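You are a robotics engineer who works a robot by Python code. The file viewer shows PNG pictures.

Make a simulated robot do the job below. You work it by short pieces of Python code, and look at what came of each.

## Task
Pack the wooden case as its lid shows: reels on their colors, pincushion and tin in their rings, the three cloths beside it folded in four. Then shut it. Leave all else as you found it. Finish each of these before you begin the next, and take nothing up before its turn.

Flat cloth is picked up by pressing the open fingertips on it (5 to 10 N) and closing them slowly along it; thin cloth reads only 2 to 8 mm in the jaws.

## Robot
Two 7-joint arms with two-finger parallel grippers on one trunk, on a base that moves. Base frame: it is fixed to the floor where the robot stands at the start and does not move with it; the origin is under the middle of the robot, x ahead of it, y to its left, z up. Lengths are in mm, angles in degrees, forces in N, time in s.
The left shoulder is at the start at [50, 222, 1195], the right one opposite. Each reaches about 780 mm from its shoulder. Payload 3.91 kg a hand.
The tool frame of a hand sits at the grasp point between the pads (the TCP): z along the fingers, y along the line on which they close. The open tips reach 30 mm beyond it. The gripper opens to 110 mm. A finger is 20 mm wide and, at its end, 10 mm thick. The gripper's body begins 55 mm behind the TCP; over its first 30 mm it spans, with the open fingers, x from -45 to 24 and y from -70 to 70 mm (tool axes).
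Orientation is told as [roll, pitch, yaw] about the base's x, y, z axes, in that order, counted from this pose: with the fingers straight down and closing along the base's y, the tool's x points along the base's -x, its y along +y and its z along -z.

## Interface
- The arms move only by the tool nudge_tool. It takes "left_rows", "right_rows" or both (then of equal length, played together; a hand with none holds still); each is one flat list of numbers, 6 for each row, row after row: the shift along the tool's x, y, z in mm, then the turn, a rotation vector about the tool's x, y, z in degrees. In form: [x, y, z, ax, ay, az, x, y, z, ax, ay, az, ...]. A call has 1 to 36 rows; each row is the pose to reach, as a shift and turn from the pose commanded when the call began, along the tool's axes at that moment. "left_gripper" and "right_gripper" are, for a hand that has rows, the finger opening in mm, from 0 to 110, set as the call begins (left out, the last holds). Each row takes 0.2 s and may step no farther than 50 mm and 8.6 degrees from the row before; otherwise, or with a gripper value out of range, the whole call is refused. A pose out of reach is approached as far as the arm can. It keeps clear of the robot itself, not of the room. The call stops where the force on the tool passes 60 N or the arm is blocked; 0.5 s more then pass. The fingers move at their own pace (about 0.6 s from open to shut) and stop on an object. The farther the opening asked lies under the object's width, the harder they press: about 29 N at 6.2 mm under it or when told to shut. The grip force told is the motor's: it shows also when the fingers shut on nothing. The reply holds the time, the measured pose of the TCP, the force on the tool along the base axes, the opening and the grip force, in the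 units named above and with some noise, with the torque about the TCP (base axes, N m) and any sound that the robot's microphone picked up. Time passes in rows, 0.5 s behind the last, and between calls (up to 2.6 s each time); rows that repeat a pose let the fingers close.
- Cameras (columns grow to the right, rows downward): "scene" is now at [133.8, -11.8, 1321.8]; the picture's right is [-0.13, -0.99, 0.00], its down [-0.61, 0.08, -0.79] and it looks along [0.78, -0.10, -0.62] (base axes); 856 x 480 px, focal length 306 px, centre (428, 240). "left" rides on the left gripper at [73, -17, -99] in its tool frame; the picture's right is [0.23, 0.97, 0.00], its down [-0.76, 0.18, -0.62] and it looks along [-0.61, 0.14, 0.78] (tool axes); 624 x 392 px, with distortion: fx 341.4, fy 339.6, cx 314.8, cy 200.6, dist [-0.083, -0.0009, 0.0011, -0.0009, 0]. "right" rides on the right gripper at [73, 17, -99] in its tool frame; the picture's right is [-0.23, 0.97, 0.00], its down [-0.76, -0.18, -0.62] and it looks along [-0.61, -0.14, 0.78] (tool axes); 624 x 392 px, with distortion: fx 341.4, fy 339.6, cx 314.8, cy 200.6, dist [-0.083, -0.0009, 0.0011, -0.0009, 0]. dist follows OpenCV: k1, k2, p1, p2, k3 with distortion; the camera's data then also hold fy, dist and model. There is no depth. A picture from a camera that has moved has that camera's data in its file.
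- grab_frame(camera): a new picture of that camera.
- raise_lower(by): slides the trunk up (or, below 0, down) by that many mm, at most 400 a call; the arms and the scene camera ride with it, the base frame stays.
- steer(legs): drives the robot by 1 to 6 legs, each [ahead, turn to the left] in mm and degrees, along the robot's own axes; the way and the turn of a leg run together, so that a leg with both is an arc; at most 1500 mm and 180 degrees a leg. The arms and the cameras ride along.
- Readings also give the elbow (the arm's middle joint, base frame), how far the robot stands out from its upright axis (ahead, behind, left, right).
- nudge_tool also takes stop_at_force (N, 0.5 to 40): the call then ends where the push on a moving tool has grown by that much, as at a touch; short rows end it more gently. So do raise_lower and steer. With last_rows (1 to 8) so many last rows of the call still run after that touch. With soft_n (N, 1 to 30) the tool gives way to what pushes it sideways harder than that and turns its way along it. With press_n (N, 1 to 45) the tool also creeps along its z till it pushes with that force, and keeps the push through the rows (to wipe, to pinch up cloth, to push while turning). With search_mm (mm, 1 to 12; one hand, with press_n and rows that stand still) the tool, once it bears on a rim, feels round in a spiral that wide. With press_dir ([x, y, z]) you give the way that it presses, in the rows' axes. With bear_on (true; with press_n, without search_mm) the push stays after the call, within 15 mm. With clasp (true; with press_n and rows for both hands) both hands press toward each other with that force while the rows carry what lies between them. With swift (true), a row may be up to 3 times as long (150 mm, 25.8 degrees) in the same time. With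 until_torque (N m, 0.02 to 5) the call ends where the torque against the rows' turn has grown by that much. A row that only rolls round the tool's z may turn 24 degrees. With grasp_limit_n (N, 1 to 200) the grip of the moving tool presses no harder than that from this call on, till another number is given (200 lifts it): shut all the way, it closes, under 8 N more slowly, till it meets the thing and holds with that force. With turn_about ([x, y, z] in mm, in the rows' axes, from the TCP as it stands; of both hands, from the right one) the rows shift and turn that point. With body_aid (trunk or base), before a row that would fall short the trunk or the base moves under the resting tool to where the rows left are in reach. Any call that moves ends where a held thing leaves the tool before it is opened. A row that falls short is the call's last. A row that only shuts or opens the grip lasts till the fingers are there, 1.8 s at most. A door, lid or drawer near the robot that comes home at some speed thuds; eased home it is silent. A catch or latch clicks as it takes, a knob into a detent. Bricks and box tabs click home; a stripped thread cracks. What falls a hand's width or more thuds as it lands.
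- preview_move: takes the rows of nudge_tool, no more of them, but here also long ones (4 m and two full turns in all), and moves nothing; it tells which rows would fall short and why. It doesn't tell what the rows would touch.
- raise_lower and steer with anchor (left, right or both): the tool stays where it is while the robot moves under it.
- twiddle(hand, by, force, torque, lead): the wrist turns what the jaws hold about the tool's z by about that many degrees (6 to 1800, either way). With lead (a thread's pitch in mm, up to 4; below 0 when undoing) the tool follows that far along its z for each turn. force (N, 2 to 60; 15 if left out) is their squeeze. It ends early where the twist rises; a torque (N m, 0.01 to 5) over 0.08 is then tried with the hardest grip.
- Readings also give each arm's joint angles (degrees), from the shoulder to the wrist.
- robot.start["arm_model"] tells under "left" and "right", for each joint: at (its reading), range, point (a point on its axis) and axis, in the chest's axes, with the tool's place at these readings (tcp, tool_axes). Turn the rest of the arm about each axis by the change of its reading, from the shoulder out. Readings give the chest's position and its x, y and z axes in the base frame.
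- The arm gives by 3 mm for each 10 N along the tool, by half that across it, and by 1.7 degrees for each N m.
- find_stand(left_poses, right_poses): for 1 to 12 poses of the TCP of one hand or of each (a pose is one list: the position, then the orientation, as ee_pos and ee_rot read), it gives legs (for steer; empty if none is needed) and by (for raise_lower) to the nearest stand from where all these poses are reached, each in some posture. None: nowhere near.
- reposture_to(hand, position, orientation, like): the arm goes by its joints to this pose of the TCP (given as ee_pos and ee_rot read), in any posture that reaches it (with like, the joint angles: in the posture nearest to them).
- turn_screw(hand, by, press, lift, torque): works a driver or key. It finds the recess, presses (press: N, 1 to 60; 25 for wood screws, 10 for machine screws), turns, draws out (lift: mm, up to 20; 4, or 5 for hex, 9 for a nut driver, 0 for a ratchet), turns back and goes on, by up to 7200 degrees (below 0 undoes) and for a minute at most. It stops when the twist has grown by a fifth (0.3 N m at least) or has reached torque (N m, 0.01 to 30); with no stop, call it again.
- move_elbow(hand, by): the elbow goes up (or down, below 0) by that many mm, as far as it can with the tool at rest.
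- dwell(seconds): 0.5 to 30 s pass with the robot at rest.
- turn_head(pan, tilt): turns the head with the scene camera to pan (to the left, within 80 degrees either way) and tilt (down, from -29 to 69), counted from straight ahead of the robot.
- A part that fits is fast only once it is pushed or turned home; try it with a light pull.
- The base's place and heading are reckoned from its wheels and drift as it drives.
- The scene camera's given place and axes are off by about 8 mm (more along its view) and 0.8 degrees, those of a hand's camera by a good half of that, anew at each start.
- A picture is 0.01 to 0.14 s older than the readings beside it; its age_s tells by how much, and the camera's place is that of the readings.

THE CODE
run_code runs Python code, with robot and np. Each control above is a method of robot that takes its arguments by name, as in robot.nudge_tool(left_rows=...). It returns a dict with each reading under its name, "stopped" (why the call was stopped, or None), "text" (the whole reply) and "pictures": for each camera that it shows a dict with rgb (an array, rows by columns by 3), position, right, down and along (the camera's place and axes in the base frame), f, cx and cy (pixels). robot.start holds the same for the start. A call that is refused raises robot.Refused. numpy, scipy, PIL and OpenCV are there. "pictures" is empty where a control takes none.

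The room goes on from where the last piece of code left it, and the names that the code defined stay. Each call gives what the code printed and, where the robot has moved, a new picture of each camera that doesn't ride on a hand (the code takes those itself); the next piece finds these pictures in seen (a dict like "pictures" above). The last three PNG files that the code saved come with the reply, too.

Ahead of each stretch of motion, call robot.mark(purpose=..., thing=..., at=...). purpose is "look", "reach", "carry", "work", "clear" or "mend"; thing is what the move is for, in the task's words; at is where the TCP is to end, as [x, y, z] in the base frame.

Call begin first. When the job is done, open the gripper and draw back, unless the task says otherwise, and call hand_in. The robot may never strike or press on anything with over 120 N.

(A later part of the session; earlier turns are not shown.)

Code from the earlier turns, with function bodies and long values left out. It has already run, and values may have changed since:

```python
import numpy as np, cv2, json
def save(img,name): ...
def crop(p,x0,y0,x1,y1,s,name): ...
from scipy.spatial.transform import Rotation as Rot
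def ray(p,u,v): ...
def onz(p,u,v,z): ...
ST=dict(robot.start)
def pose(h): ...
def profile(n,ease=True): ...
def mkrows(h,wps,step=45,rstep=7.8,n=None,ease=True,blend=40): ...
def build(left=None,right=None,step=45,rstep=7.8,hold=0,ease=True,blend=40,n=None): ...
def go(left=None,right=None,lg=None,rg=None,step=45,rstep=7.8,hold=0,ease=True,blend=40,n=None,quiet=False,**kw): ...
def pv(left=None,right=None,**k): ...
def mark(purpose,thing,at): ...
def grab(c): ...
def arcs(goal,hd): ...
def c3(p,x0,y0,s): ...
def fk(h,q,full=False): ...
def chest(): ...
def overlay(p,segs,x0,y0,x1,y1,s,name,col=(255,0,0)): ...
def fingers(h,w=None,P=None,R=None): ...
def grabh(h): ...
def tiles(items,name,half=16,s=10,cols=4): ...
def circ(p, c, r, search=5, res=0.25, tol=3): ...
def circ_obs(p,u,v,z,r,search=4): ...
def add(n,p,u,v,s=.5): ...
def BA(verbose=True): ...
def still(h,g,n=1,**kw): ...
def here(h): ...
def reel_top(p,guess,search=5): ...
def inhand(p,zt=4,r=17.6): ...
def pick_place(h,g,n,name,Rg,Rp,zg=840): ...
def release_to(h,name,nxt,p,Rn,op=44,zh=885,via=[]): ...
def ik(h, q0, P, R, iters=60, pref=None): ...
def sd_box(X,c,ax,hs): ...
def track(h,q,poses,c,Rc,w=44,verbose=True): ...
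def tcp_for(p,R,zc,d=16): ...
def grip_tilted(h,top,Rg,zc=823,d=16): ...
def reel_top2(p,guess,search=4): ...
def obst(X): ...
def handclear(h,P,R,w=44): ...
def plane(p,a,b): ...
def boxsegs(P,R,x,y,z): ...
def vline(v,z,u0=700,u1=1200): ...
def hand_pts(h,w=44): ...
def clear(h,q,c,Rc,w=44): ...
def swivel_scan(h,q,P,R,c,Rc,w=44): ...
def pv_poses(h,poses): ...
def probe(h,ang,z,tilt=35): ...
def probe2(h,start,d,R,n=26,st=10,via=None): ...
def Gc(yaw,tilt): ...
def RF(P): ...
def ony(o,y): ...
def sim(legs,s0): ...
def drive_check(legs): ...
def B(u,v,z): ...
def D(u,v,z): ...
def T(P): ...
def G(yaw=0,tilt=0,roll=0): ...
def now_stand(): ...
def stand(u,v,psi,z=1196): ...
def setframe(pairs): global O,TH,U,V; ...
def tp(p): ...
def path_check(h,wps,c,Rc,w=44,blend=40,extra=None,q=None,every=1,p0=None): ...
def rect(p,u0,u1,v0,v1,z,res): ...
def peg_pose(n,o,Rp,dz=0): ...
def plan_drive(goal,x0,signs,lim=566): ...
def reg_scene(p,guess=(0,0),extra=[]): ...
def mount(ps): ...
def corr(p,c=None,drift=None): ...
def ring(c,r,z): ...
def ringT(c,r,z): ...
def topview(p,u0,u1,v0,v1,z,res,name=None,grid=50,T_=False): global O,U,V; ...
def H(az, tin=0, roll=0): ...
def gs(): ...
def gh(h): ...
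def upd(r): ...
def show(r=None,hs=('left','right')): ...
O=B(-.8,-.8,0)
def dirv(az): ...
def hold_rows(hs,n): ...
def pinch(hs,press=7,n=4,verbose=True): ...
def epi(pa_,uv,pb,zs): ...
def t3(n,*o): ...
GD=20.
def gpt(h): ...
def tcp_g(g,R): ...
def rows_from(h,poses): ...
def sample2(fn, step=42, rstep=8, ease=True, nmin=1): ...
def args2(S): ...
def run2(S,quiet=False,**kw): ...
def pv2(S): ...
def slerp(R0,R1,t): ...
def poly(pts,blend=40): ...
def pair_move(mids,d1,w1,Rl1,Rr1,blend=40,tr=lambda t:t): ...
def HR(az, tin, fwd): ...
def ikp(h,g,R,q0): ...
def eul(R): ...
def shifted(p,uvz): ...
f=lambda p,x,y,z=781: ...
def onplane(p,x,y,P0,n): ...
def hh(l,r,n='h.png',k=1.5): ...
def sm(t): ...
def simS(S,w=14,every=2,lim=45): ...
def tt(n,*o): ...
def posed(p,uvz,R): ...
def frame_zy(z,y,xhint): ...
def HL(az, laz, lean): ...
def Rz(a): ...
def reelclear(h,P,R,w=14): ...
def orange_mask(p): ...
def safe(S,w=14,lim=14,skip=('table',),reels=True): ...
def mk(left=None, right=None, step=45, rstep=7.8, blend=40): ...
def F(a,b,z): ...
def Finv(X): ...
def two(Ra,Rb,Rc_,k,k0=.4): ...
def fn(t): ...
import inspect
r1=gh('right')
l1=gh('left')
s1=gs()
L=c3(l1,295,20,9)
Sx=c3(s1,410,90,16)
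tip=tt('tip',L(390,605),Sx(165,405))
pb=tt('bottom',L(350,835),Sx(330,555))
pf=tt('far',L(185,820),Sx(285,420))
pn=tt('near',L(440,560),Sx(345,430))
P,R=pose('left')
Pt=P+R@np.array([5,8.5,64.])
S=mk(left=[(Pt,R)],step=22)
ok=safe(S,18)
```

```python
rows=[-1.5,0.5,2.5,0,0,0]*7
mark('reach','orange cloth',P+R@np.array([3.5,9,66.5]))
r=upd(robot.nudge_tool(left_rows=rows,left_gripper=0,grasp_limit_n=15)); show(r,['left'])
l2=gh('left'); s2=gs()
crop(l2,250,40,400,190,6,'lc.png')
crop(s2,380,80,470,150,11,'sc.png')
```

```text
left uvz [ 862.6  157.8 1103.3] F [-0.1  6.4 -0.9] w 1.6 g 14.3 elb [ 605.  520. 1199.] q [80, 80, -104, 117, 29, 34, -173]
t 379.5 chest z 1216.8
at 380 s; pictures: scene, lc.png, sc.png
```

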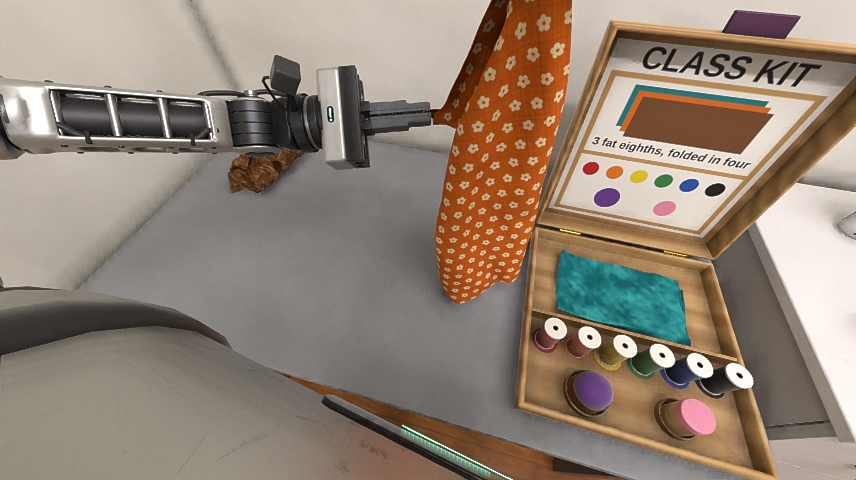

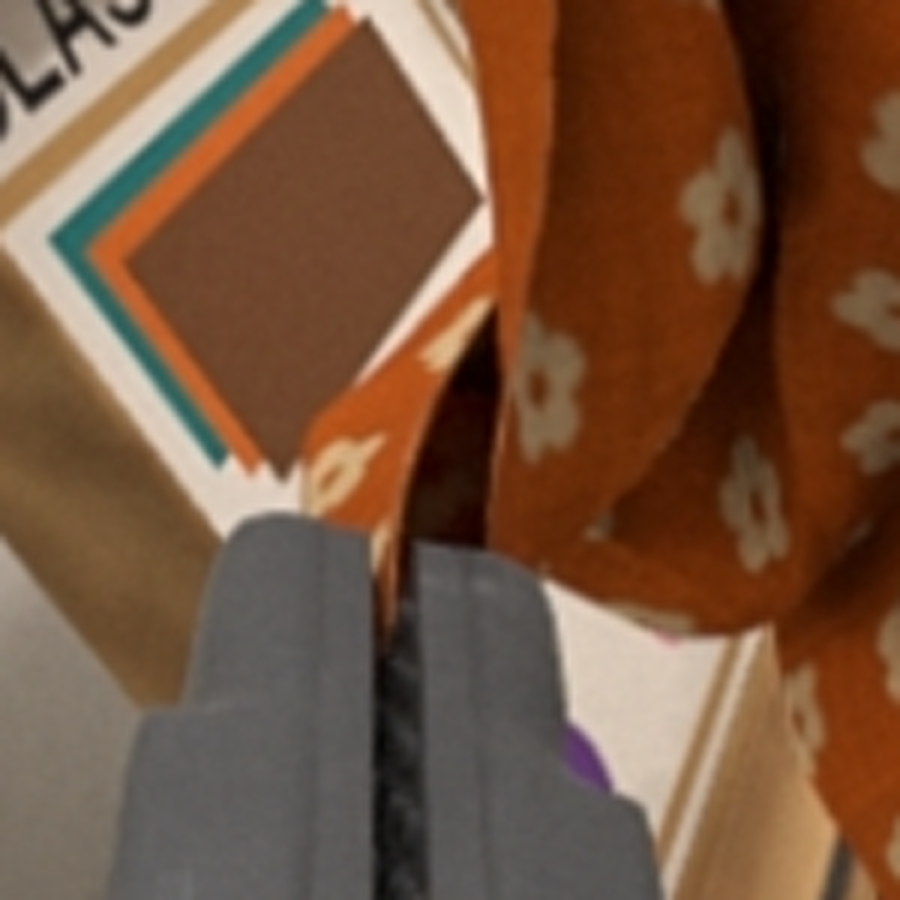

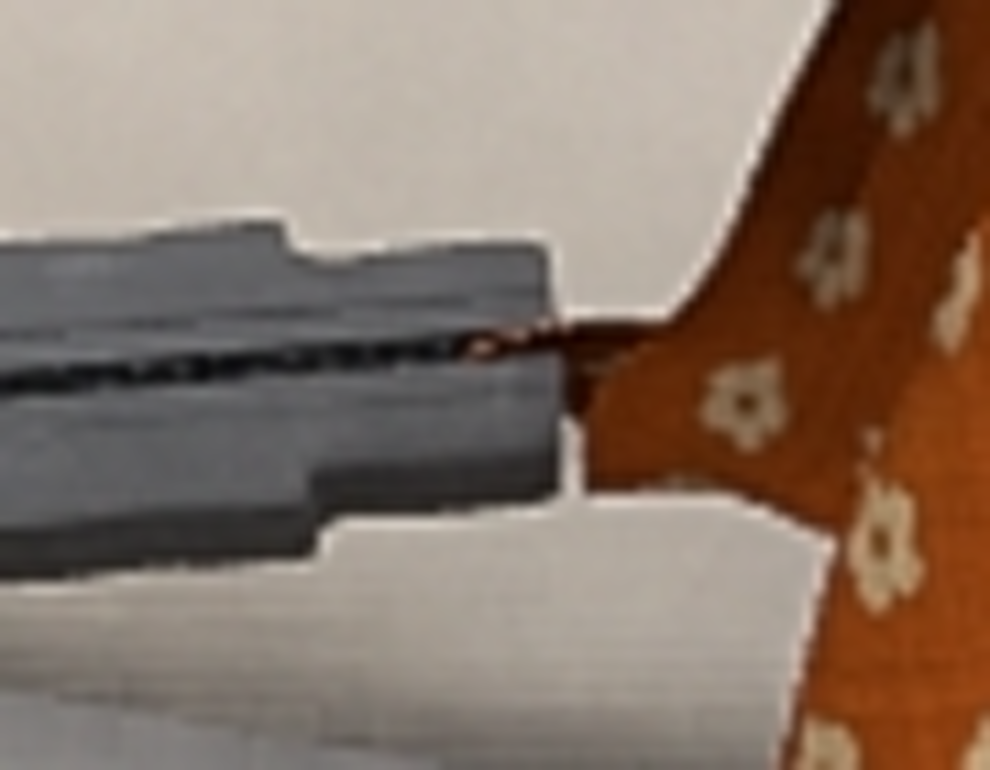

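```python
P,R=pose('left'); c,Rc=chest()
print(gpt('right'),gpt('left'))
dP=-R[:,2]*22+np.array([0,0,-12.])
n=29
f,_=profile(n,True)
print(np.diff(np.r_[0,f]).max()*215)
S={'left':[(P+dP*k,R@Rot.from_rotvec([0,0,-np.radians(215*k)]).as_matrix()) for k in f]}
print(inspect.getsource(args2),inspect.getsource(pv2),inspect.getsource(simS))
simS(S,4); pv2(S); print(safe(S,2))
```

```text
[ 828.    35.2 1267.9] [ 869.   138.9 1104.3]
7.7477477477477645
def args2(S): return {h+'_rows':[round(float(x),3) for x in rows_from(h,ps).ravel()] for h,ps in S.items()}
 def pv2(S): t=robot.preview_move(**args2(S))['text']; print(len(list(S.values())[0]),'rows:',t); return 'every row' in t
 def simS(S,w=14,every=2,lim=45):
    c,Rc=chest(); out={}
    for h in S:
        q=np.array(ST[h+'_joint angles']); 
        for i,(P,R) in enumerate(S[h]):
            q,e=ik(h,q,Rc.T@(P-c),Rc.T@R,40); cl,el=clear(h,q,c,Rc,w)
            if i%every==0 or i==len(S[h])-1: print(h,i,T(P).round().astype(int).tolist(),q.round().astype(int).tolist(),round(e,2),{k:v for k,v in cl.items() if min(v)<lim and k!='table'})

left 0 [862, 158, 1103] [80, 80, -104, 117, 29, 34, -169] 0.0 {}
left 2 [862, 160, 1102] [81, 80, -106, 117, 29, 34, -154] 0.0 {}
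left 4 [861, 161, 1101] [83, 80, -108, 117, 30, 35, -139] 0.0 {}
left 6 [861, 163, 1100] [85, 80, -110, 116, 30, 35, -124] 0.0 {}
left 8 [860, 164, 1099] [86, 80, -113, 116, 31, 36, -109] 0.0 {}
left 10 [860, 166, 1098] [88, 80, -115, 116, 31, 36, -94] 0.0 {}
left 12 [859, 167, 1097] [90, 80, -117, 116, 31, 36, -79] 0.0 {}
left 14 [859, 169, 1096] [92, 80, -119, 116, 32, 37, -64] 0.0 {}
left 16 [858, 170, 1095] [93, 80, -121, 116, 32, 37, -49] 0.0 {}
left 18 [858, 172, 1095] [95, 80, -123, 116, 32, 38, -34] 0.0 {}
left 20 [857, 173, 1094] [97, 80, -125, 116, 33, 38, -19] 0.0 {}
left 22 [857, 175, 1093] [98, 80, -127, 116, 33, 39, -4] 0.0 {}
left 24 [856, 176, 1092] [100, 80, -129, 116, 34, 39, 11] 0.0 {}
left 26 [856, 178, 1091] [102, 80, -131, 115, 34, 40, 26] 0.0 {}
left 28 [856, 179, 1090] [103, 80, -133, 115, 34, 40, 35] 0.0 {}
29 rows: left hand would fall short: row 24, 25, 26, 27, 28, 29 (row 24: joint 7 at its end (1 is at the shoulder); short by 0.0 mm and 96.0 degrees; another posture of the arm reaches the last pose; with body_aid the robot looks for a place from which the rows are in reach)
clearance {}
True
at 380 s; pictures: scene
```

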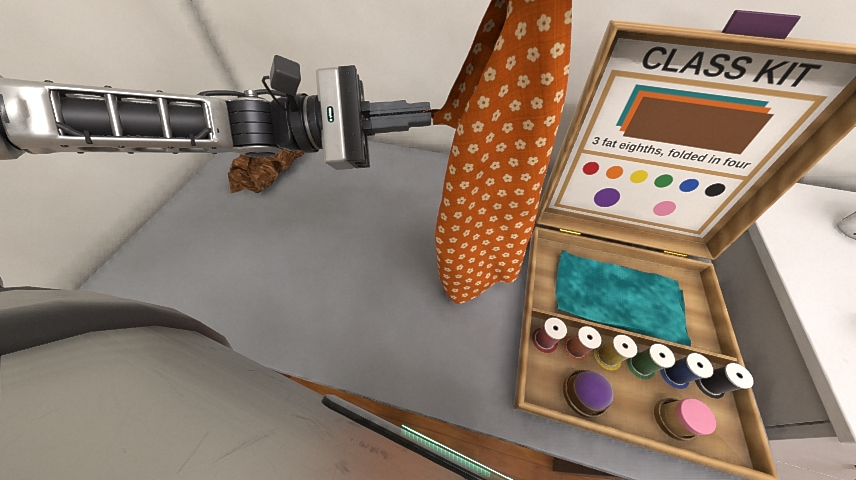

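```python
dl=R.T@dP
rows=[round(float(x),3) for k in f for x in list(dl*k)+[0,0,-215*k]]
t=robot.preview_move(left_rows=rows)['text']; print(t)
if 'every row' in t:
    mark('work','orange cloth',P+dP)
    r=upd(robot.nudge_tool(left_rows=rows)); show(r)
    l2=gh('left'); s2=gs()
    save(cv2.resize(l2['rgb'],None,fx=2,fy=2,interpolation=cv2.INTER_CUBIC),'l.png')
    crop(s2,360,20,560,220,4,'sc.png')
```

```text
every row is in reach
left uvz [ 855.3  178.3 1090.1] F [-0.2  6.1 -0.5] w 1.6 g 14.8 elb [ 597.  523. 1211.] q [95, 82, -123, 116, 31, 38, 38]
right uvz [ 818.7   32.8 1285.5] F [ 1.6 -0.5 -0.1] w 1.6 g 14.5 elb [ 578. -233. 1480.] q [153, 7, -114, 94, -49, 62, -10]
t 385.6 chest z 1217.3
at 386 s; pictures: scene, l.png, sc.png
```

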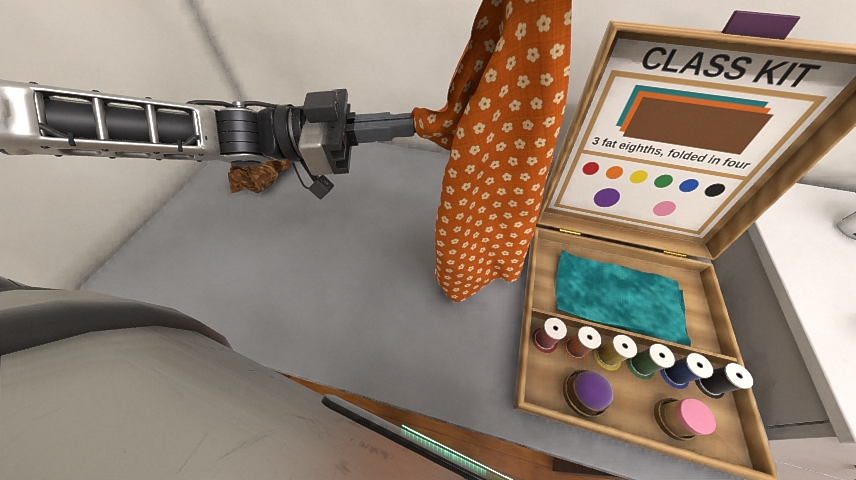

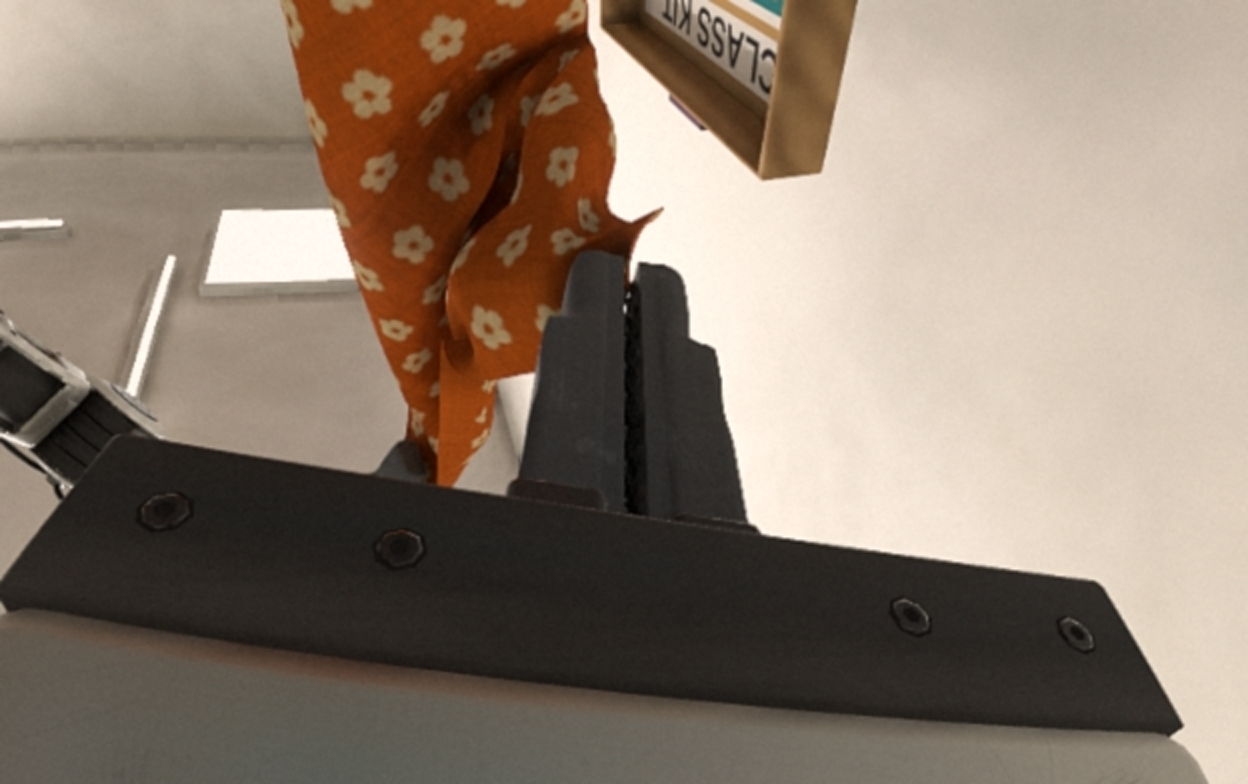

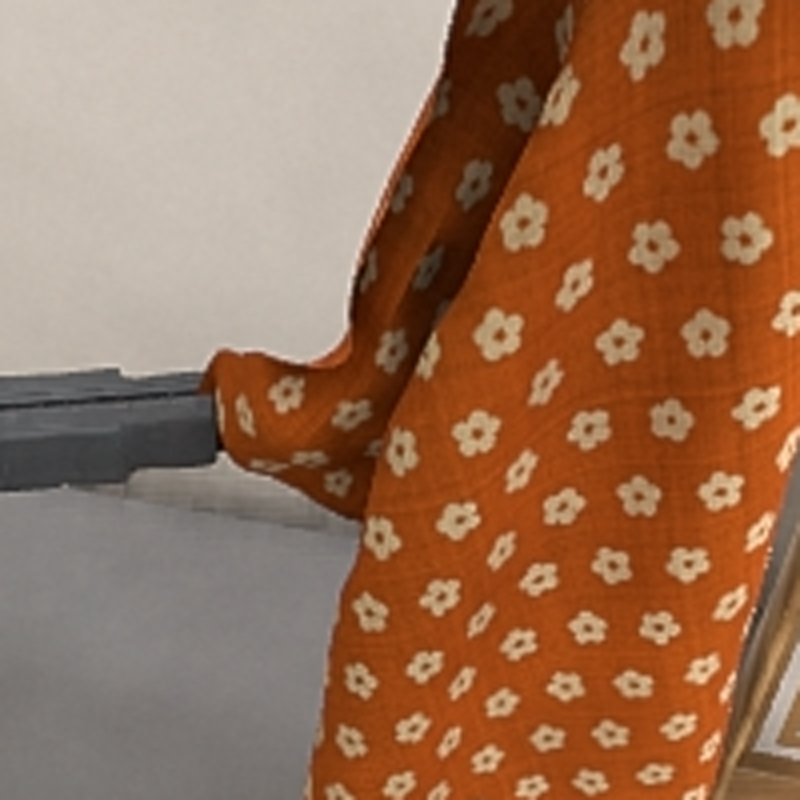

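```python
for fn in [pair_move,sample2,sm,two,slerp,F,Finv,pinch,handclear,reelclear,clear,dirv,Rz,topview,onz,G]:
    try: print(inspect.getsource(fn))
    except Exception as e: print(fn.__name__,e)
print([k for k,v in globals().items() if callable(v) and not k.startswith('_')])
s2=gs(); crop(s2,360,0,600,320,3,'sc.png')
```

```text
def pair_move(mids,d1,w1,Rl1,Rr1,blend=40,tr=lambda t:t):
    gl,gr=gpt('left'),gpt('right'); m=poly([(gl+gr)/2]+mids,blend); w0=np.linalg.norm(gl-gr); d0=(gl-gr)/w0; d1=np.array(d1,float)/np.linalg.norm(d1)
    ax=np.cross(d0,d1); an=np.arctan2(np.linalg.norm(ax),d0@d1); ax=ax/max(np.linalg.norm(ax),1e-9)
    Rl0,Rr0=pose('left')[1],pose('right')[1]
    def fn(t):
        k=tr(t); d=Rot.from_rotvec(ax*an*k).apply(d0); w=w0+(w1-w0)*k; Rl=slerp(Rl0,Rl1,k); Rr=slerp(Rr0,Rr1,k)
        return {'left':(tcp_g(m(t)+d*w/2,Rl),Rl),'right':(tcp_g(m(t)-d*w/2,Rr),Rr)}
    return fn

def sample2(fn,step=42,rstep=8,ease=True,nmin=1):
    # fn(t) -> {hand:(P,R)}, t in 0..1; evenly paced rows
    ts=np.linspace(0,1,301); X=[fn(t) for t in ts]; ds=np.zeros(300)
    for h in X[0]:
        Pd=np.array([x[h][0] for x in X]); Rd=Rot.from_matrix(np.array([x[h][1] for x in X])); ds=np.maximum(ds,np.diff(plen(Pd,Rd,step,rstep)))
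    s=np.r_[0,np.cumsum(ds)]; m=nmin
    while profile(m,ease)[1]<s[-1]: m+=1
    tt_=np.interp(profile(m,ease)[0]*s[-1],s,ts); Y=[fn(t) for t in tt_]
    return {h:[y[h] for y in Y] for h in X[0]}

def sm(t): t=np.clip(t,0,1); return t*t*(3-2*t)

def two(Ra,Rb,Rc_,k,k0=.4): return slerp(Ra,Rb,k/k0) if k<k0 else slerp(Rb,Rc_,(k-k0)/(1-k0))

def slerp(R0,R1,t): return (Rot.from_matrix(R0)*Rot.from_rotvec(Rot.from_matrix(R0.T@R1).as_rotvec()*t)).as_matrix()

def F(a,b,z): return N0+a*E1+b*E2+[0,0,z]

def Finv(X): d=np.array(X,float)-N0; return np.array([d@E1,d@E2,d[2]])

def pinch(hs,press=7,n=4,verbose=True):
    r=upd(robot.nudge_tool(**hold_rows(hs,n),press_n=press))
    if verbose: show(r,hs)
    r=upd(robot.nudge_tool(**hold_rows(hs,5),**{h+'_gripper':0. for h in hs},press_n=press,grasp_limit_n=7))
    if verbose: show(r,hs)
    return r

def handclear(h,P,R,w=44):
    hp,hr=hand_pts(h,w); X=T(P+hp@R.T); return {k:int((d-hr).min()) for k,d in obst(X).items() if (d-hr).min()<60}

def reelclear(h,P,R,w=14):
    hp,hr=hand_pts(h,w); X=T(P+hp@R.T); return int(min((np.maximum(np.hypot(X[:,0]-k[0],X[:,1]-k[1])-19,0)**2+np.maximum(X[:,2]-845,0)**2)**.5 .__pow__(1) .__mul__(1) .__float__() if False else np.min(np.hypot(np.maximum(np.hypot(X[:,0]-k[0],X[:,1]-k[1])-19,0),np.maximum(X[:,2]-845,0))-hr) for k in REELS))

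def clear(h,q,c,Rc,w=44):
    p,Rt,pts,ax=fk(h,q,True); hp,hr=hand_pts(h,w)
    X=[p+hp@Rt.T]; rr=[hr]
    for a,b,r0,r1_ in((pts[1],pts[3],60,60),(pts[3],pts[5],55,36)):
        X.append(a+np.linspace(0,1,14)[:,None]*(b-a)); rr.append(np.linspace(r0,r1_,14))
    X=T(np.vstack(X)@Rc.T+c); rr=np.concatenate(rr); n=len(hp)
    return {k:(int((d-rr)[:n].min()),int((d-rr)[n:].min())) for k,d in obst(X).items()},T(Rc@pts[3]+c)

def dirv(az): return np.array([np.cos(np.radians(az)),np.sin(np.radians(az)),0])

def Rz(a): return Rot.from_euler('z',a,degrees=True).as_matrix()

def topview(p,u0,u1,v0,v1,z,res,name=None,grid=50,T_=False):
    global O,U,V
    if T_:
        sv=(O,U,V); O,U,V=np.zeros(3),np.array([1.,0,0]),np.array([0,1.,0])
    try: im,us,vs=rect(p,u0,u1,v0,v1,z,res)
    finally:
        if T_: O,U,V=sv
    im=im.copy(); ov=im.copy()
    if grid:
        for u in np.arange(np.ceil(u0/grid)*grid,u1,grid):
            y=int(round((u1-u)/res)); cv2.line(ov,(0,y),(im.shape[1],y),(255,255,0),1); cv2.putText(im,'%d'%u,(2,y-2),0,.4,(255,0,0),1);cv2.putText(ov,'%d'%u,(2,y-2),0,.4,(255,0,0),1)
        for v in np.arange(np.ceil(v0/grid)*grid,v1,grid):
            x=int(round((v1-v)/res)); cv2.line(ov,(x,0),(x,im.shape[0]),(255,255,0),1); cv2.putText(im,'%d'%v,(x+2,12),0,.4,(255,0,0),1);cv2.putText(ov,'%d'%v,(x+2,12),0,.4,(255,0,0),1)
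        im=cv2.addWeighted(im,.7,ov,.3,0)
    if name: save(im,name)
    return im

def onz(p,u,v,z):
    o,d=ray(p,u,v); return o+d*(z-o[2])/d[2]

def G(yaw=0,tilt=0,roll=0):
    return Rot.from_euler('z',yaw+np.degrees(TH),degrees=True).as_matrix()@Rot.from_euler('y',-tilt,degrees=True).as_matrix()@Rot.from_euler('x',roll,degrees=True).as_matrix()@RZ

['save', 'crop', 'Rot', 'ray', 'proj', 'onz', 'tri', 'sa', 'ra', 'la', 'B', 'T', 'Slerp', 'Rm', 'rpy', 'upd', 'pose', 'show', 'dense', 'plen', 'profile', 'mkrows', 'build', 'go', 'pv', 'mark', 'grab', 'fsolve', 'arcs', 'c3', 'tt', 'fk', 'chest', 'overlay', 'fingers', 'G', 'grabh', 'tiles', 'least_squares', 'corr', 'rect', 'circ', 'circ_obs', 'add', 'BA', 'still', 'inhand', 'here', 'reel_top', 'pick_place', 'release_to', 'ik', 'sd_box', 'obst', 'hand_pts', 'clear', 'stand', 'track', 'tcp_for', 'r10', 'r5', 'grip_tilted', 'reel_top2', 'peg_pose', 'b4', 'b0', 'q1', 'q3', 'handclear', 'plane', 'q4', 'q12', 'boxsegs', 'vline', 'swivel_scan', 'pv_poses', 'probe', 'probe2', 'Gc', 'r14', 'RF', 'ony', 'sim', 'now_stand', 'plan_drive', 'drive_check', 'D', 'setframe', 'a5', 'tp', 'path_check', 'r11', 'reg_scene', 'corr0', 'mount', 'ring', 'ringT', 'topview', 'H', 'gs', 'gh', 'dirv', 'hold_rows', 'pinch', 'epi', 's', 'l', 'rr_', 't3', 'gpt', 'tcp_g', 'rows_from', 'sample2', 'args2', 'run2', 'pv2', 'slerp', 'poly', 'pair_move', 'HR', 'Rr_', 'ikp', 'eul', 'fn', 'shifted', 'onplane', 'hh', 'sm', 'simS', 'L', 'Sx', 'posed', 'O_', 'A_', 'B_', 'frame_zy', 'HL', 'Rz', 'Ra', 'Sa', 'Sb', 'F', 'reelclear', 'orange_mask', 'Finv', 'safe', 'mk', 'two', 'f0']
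at 388 s; pictures: sc.png
```

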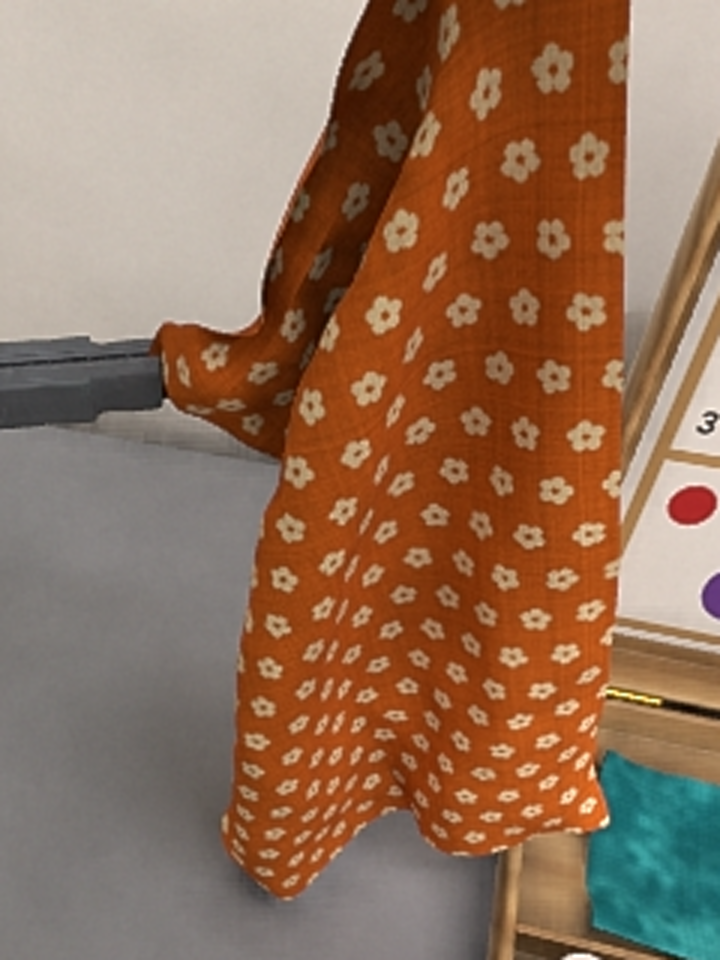

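```python
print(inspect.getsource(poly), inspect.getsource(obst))
AL=8.; E1=dirv(AL); E2=dirv(AL+90)
def RL(lean,laz=None,az=None): return HL(90+AL if az is None else az,-90+AL if laz is None else laz,lean)
def RR(lean,laz=None,az=None): return HL(90+AL if az is None else az,90+AL if laz is None else laz,lean)
fn=pair_move([np.array([800,125,1235.]),np.array([760,125,1266.])],E2,238,RL(40),RR(40),blend=30)
S=sample2(fn,step=30,rstep=6)
simS(S,every=3); pv2(S); print(safe(S,2))
```

```text
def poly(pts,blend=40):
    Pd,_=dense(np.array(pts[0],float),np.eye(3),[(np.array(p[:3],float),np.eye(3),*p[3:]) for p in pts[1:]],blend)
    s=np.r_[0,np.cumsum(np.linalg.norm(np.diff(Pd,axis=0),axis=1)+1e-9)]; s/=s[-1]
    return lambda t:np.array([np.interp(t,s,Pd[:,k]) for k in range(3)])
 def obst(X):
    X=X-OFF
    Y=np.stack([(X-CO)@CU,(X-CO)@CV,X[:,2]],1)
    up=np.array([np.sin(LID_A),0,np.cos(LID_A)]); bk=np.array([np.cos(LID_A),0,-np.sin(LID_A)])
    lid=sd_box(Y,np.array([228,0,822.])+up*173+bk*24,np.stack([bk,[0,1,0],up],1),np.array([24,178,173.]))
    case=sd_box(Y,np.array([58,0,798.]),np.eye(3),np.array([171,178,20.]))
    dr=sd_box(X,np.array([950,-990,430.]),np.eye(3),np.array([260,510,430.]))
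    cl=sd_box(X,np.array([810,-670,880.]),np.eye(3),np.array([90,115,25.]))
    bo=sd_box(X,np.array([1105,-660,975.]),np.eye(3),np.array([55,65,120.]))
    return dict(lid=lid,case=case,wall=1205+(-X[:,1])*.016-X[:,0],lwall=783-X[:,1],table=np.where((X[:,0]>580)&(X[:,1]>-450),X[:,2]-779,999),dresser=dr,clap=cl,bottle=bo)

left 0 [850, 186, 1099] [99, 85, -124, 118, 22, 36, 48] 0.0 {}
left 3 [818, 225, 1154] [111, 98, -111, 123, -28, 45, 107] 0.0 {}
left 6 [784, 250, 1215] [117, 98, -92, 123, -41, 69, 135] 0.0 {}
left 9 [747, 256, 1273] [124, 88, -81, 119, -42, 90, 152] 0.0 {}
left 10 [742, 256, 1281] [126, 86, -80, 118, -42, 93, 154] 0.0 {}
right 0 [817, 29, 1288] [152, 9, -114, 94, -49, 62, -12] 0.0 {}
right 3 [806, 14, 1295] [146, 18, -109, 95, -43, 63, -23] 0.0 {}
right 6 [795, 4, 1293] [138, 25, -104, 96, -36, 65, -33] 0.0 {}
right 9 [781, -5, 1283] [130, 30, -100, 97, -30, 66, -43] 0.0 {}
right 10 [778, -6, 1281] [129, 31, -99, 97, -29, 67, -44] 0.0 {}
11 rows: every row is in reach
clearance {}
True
at 391 s; pictures: scene
```

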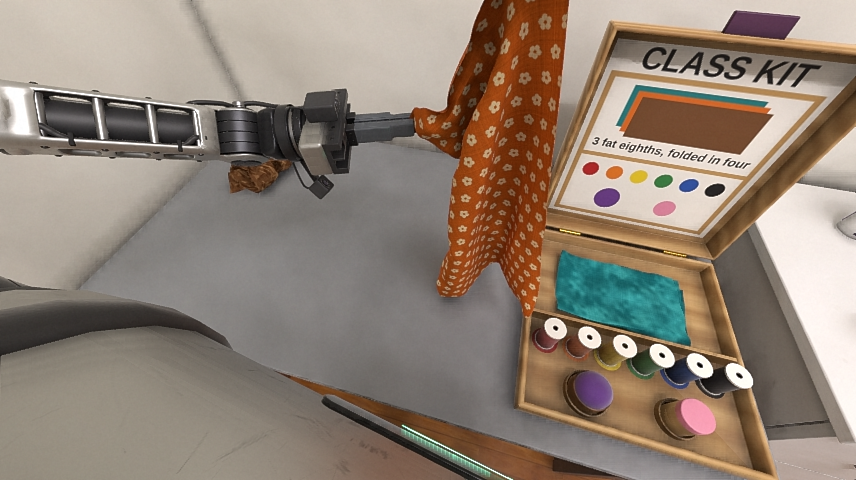

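```python
c,Rc=chest()
def chain(keys,w=2):
    q={h:np.array(ST[h+'_joint angles']) for h in('left','right')}
    for m,wd,Rl,Rr in keys:
        out=[]
        for h,sg,R in(('left',1,Rl),('right',-1,Rr)):
            g=np.array(m,float)+sg*E2*wd/2; P=tcp_g(g,R); q[h],e=ik(h,q[h],Rc.T@(P-c),Rc.T@R,200); cl,el=clear(h,q[h],c,Rc,w)
            out.append((h[0],g.round().astype(int).tolist(),q[h].round().astype(int).tolist(),round(e,1),{k:v for k,v in cl.items() if min(v)<45 and k!='table'}))
        print(*out,sep='\n   ')
print([ (j['range']) for j in robot.start['arm_model']['left']['joints']] if 'joints' in robot.start['arm_model']['left'] else robot.start['arm_model']['left'].keys())
keys=[((800,125,1200),220,RL(65),RR(34)),((760,125,1266),238,RL(40),RR(40)),
((688,132,1250),244,RL(36),RR(36)),((715,138,1200),246,RL(30,-70),RR(30,85)),((805,146,1128),246,RL(30,-55),RR(30,70)),((950,160,1014),246,RL(30,-45),RR(30,55)),
((900,153,992),246,RL(30,-60),RR(30,70)),((838,145,935),246,RL(30,-90,80),RR(30,105)),((780,137,872),246,RL(30,-110,65),RR(30,130)),((735,130,803),246,RL(30,-130,50),RR(30,150,120))]
chain(keys)
```

```text
dict_keys(['at', 'range', 'point', 'axis', 'slides', 'tcp', 'tool_axes'])
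('l', [785, 234, 1200], [113, 100, -95, 121, -32, 66, 124], np.float64(0.0), {})
   ('r', [815, 16, 1200], [124, 24, -104, 93, -36, 64, -47], np.float64(0.0), {})
('l', [743, 243, 1266], [122, 86, -76, 118, -42, 93, 155], np.float64(0.0), {})
   ('r', [777, 7, 1266], [128, 31, -99, 97, -30, 67, -44], np.float64(0.0), {})
('l', [671, 253, 1250], [127, 95, -72, 129, -36, 98, 161], np.float64(0.0), {})
   ('r', [705, 11, 1250], [135, 34, -99, 113, -30, 61, -34], np.float64(0.0), {})
('l', [698, 260, 1200], [123, 98, -76, 135, -48, 95, 156], np.float64(0.0), {})
   ('r', [732, 16, 1200], [136, 30, -106, 116, -41, 54, -31], np.float64(0.0), {})
('l', [788, 268, 1128], [113, 96, -89, 133, -71, 79, 145], np.float64(0.0), {})
   ('r', [822, 24, 1128], [128, 22, -115, 108, -54, 43, -34], np.float64(0.0), {})
('l', [933, 282, 1014], [99, 77, -104, 108, -85, 54, 134], np.float64(0.0), {})
   ('r', [967, 38, 1014], [107, 6, -121, 75, -61, 38, -48], np.float64(0.0), {'lid': (43, 94)})
('l', [883, 275, 992], [96, 83, -105, 113, -79, 54, 131], np.float64(0.0), {})
   ('r', [917, 31, 992], [105, 12, -120, 84, -59, 37, -48], np.float64(0.0), {})
('l', [821, 267, 935], [90, 82, -110, 112, -69, 56, 105], np.float64(0.0), {})
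   ('r', [855, 23, 935], [95, 14, -117, 82, -51, 48, -57], np.float64(0.0), {})
('l', [763, 259, 872], [83, 79, -115, 112, -70, 53, 90], np.float64(0.0), {})
   ('r', [797, 15, 872], [89, 10, -121, 80, -49, 53, -57], np.float64(0.0), {})
('l', [718, 252, 803], [75, 70, -120, 107, -73, 49, 78], np.float64(0.0), {})
   ('r', [752, 8, 803], [80, 6, -124, 75, -55, 57, -76], np.float64(0.0), {'case': (36, 132)})
at 391 s; pictures: none, as the robot has not moved
```

```python
fn=pair_move([np.array([800,128,1235.]),np.array([745,135,1268.])],E2,238,RL(40),RR(40),blend=30)
S=sample2(fn,step=24,rstep=5)
if safe(S,2) and pv2(S):
    mark('work','orange cloth',S['left'][-1][0])
    run2(S)
    s2=gs(); l2=gh('left'); r2=gh('right'); hh(l2,r2)
```

```text
clearance {}
12 rows: every row is in reach
left uvz [ 727.5  267.6 1283.1] F [ 0.3  2.4 -1.9] w 1.6 g 15.0 elb [ 555.  535. 1235.] q [120, 89, -72, 118, -40, 95, 154]
right uvz [ 763.6    4.1 1284. ] F [ 0.9  0.2 -0.1] w 1.6 g 14.1 elb [ 631. -359. 1382.] q [129, 31, -98, 100, -30, 65, -40]
t 393.6 chest z 1217.3
at 394 s; pictures: scene, h.png
```

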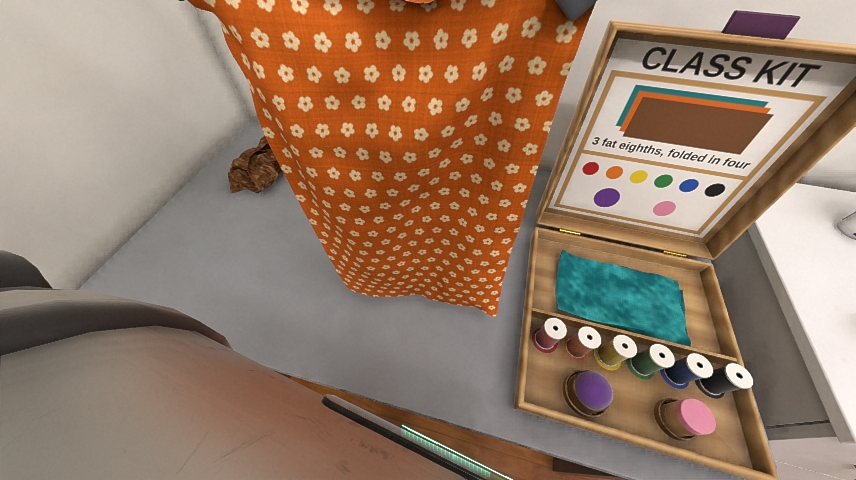

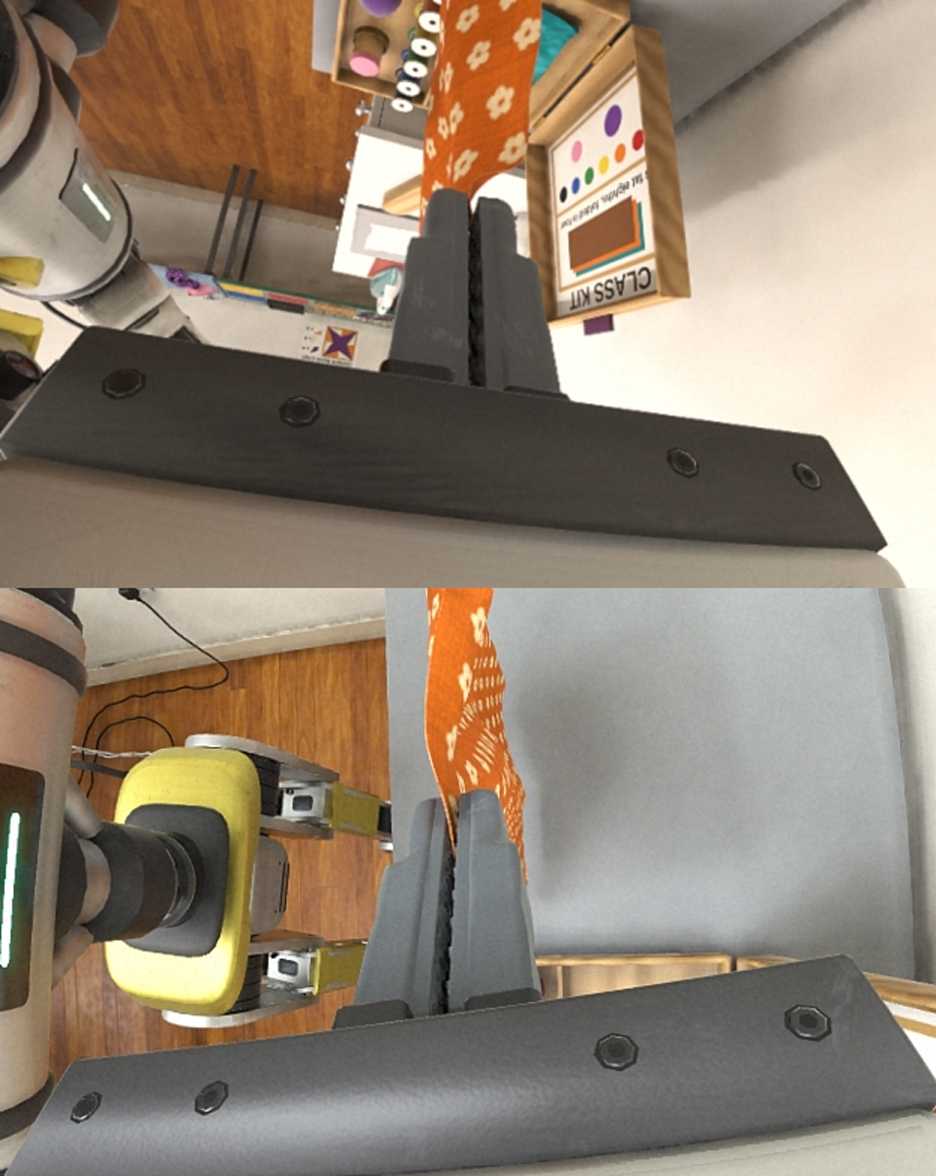

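```python
s2=gs(); crop(s2,160,0,620,340,2.4,'sc.png')
print(gpt('left'),gpt('right'))
```

```text
[ 729.1  254.8 1267.8] [ 761.8   16.9 1268.7]
at 395 s; pictures: sc.png
```

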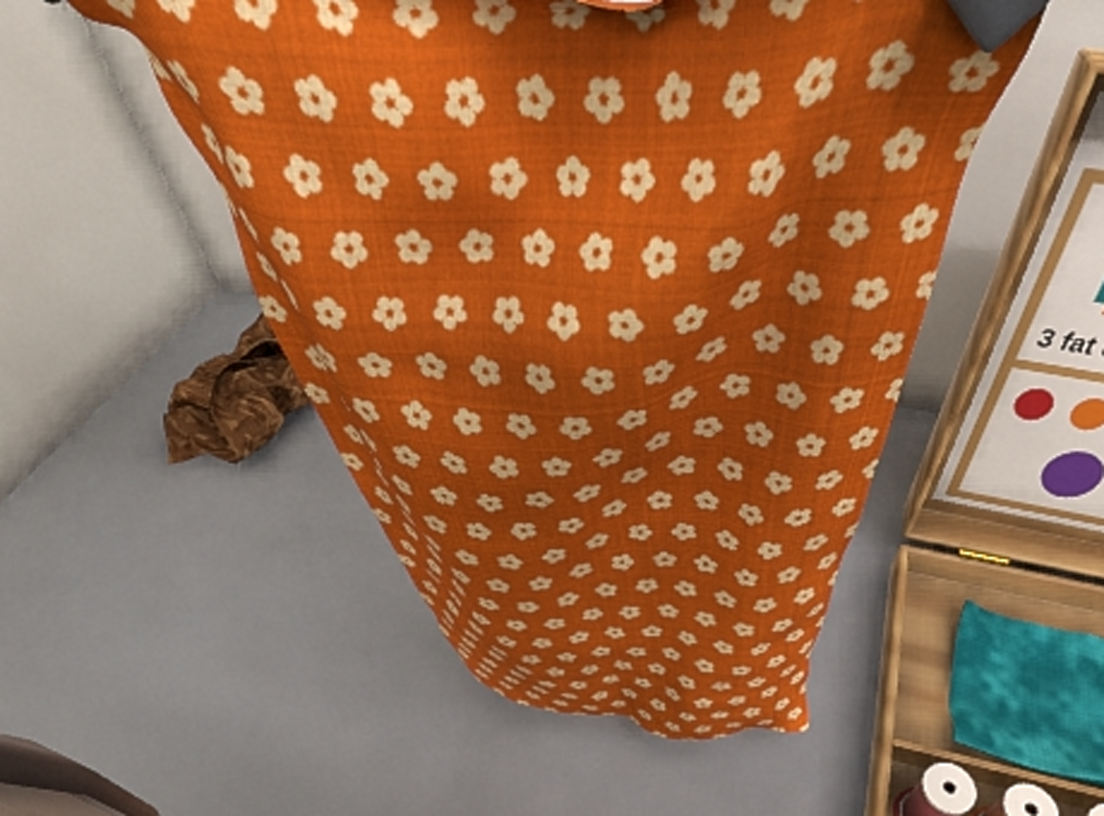

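```python
def layfn(mids,w1,Rl1,Rr1,blend=30,kw=.25):
    gl,gr=gpt('left'),gpt('right'); m=poly([(gl+gr)/2]+[np.array(x,float) for x in mids],blend); w0=np.linalg.norm(gl-gr); d0=(gl-gr)/w0
    Rl0,Rr0=pose('left')[1],pose('right')[1]
    def fn(t):
        k=sm(t/kw); d=d0*(1-k)+E2*k; d/=np.linalg.norm(d); w=w0+(w1-w0)*k; Rl=slerp(Rl0,Rl1,sm(t)); Rr=slerp(Rr0,Rr1,sm(t))
        return {'left':(tcp_g(m(t)+d*w/2,Rl),Rl),'right':(tcp_g(m(t)-d*w/2,Rr),Rr)}
    return fn
fn=layfn([(672,126,1246),(690,129,1203),(790,143,1186),(945,165,1016)],248,RL(30,-45),RR(30,55))
S=sample2(fn,step=26,rstep=5)
simS(S,every=3); 
if safe(S,2,25) and pv2(S):
    mark('work','orange cloth',S['left'][-1][0])
    run2(S)
    s2=gs(); crop(s2,240,60,600,380,3,'sc.png')
```

```text
left 0 [715, 266, 1279] [120, 91, -72, 121, -39, 95, 155] 0.0 {}
left 3 [660, 262, 1244] [123, 102, -70, 135, -36, 94, 157] 0.0 {}
left 6 [720, 270, 1211] [117, 99, -77, 132, -49, 89, 149] 0.0 {}
left 9 [786, 278, 1183] [112, 93, -83, 126, -62, 83, 143] 0.0 {}
left 12 [835, 284, 1128] [105, 90, -90, 123, -74, 73, 139] 0.0 {}
left 15 [884, 290, 1073] [99, 84, -96, 116, -83, 63, 137] 0.0 {}
left 18 [921, 295, 1033] [95, 79, -99, 108, -86, 56, 133] 0.0 {}
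right 0 [751, 2, 1280] [130, 32, -98, 103, -30, 64, -39] 0.0 {}
right 3 [698, -7, 1244] [133, 39, -100, 120, -34, 55, -33] 0.0 {}
right 6 [757, 2, 1211] [130, 32, -105, 113, -42, 52, -36] 0.0 {}
right 9 [823, 12, 1183] [126, 24, -109, 103, -48, 50, -39] 0.0 {}
right 12 [872, 21, 1128] [122, 17, -115, 97, -57, 43, -39] 0.0 {}
right 15 [920, 29, 1073] [115, 10, -120, 87, -62, 39, -41] 0.0 {}
right 18 [957, 34, 1033] [108, 6, -121, 76, -63, 38, -46] 0.0 {}
clearance {}
19 rows: every row is in reach
left uvz [ 921.3  294.8 1033.3] F [-0.2  3.3 -0.8] w 1.6 g 14.9 elb [ 613.  517. 1224.] q [97, 79, -102, 108, -85, 55, 133]
right uvz [ 956.3   33.4 1033.1] F [ 0.7 -0.   0.7] w 1.6 g 14.5 elb [ 724. -248. 1298.] q [108, 6, -121, 76, -62, 38, -46]
t 399.5 chest z 1218.0
at 399 s; pictures: scene, sc.png
```

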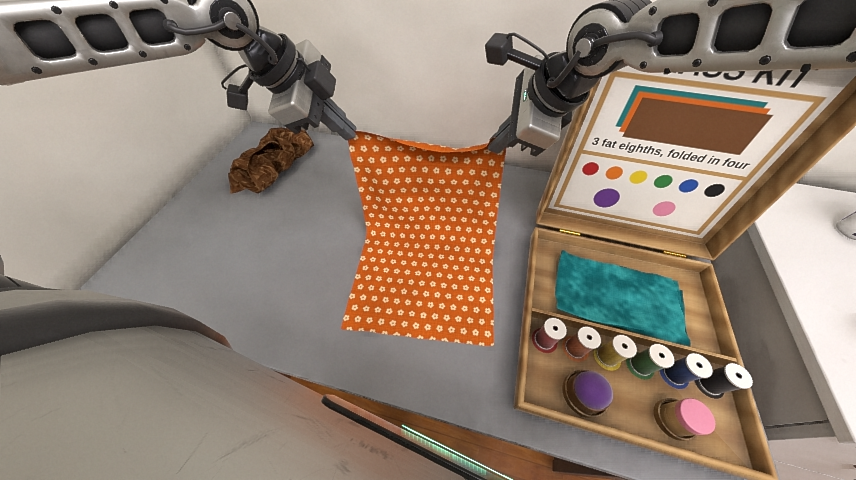

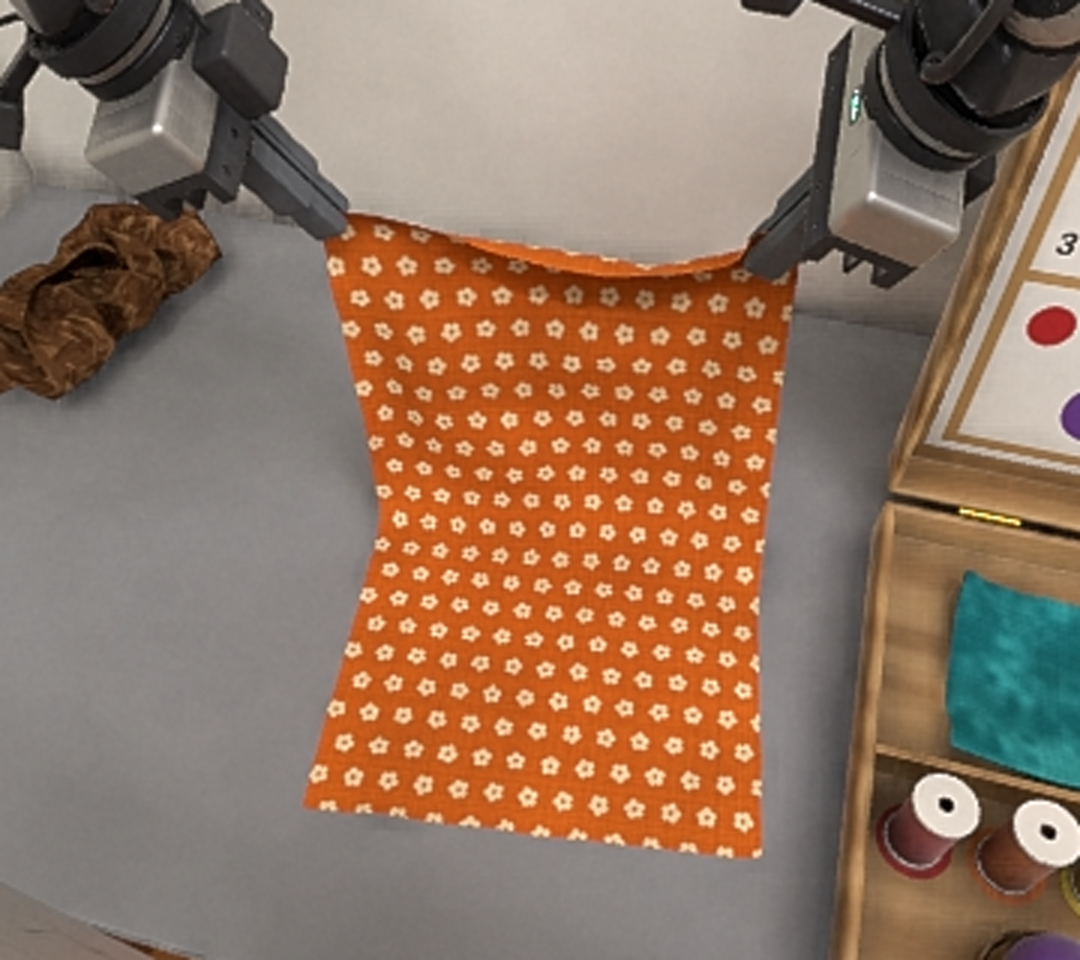

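```python
s2=gs(); Sx=c3(s2,240,60,3)
CL=T(onz(*Sx(304,806),781)); CR=T(onz(*Sx(762,858),781))
print(CL,CR,np.linalg.norm(CL-CR))
eL=T(onz(*Sx(372,570),781)); eR=T(onz(*Sx(760,620),781)); print(eL,eR)
d=(CL-CR); AL=np.degrees(np.arctan2(d[1],d[0]))-90; print(AL, np.degrees(np.arctan2(*(eL-CL)[1::-1])),np.degrees(np.arctan2(*(eR-CR)[1::-1])))
N0=(CL+CR)/2; N0[2]=0; E1=dirv(AL); E2=dirv(AL+90)
print(Finv(gpt('left')),Finv(gpt('right')))
overlay(s2,fingers('left')+fingers('right')+[[B(*gpt('left'))],[B(*gpt('right'))]],320,100,540,190,5,'sc.png')
l2=gh('left'); r2=gh('right'); hh(l2,r2)
```

```text
[687.2 243.6 781. ] [725.1 -26.2 781. ] 272.5306771076238
[857.8 267.6 781. ] [885.5  -4.3 781. ]
8.010174248997686 7.976068929641737 7.794716372121876
[ 244.9  146.3 1016. ] [ 244.  -102.2 1015.7]
at 400 s; pictures: sc.png, h.png
```

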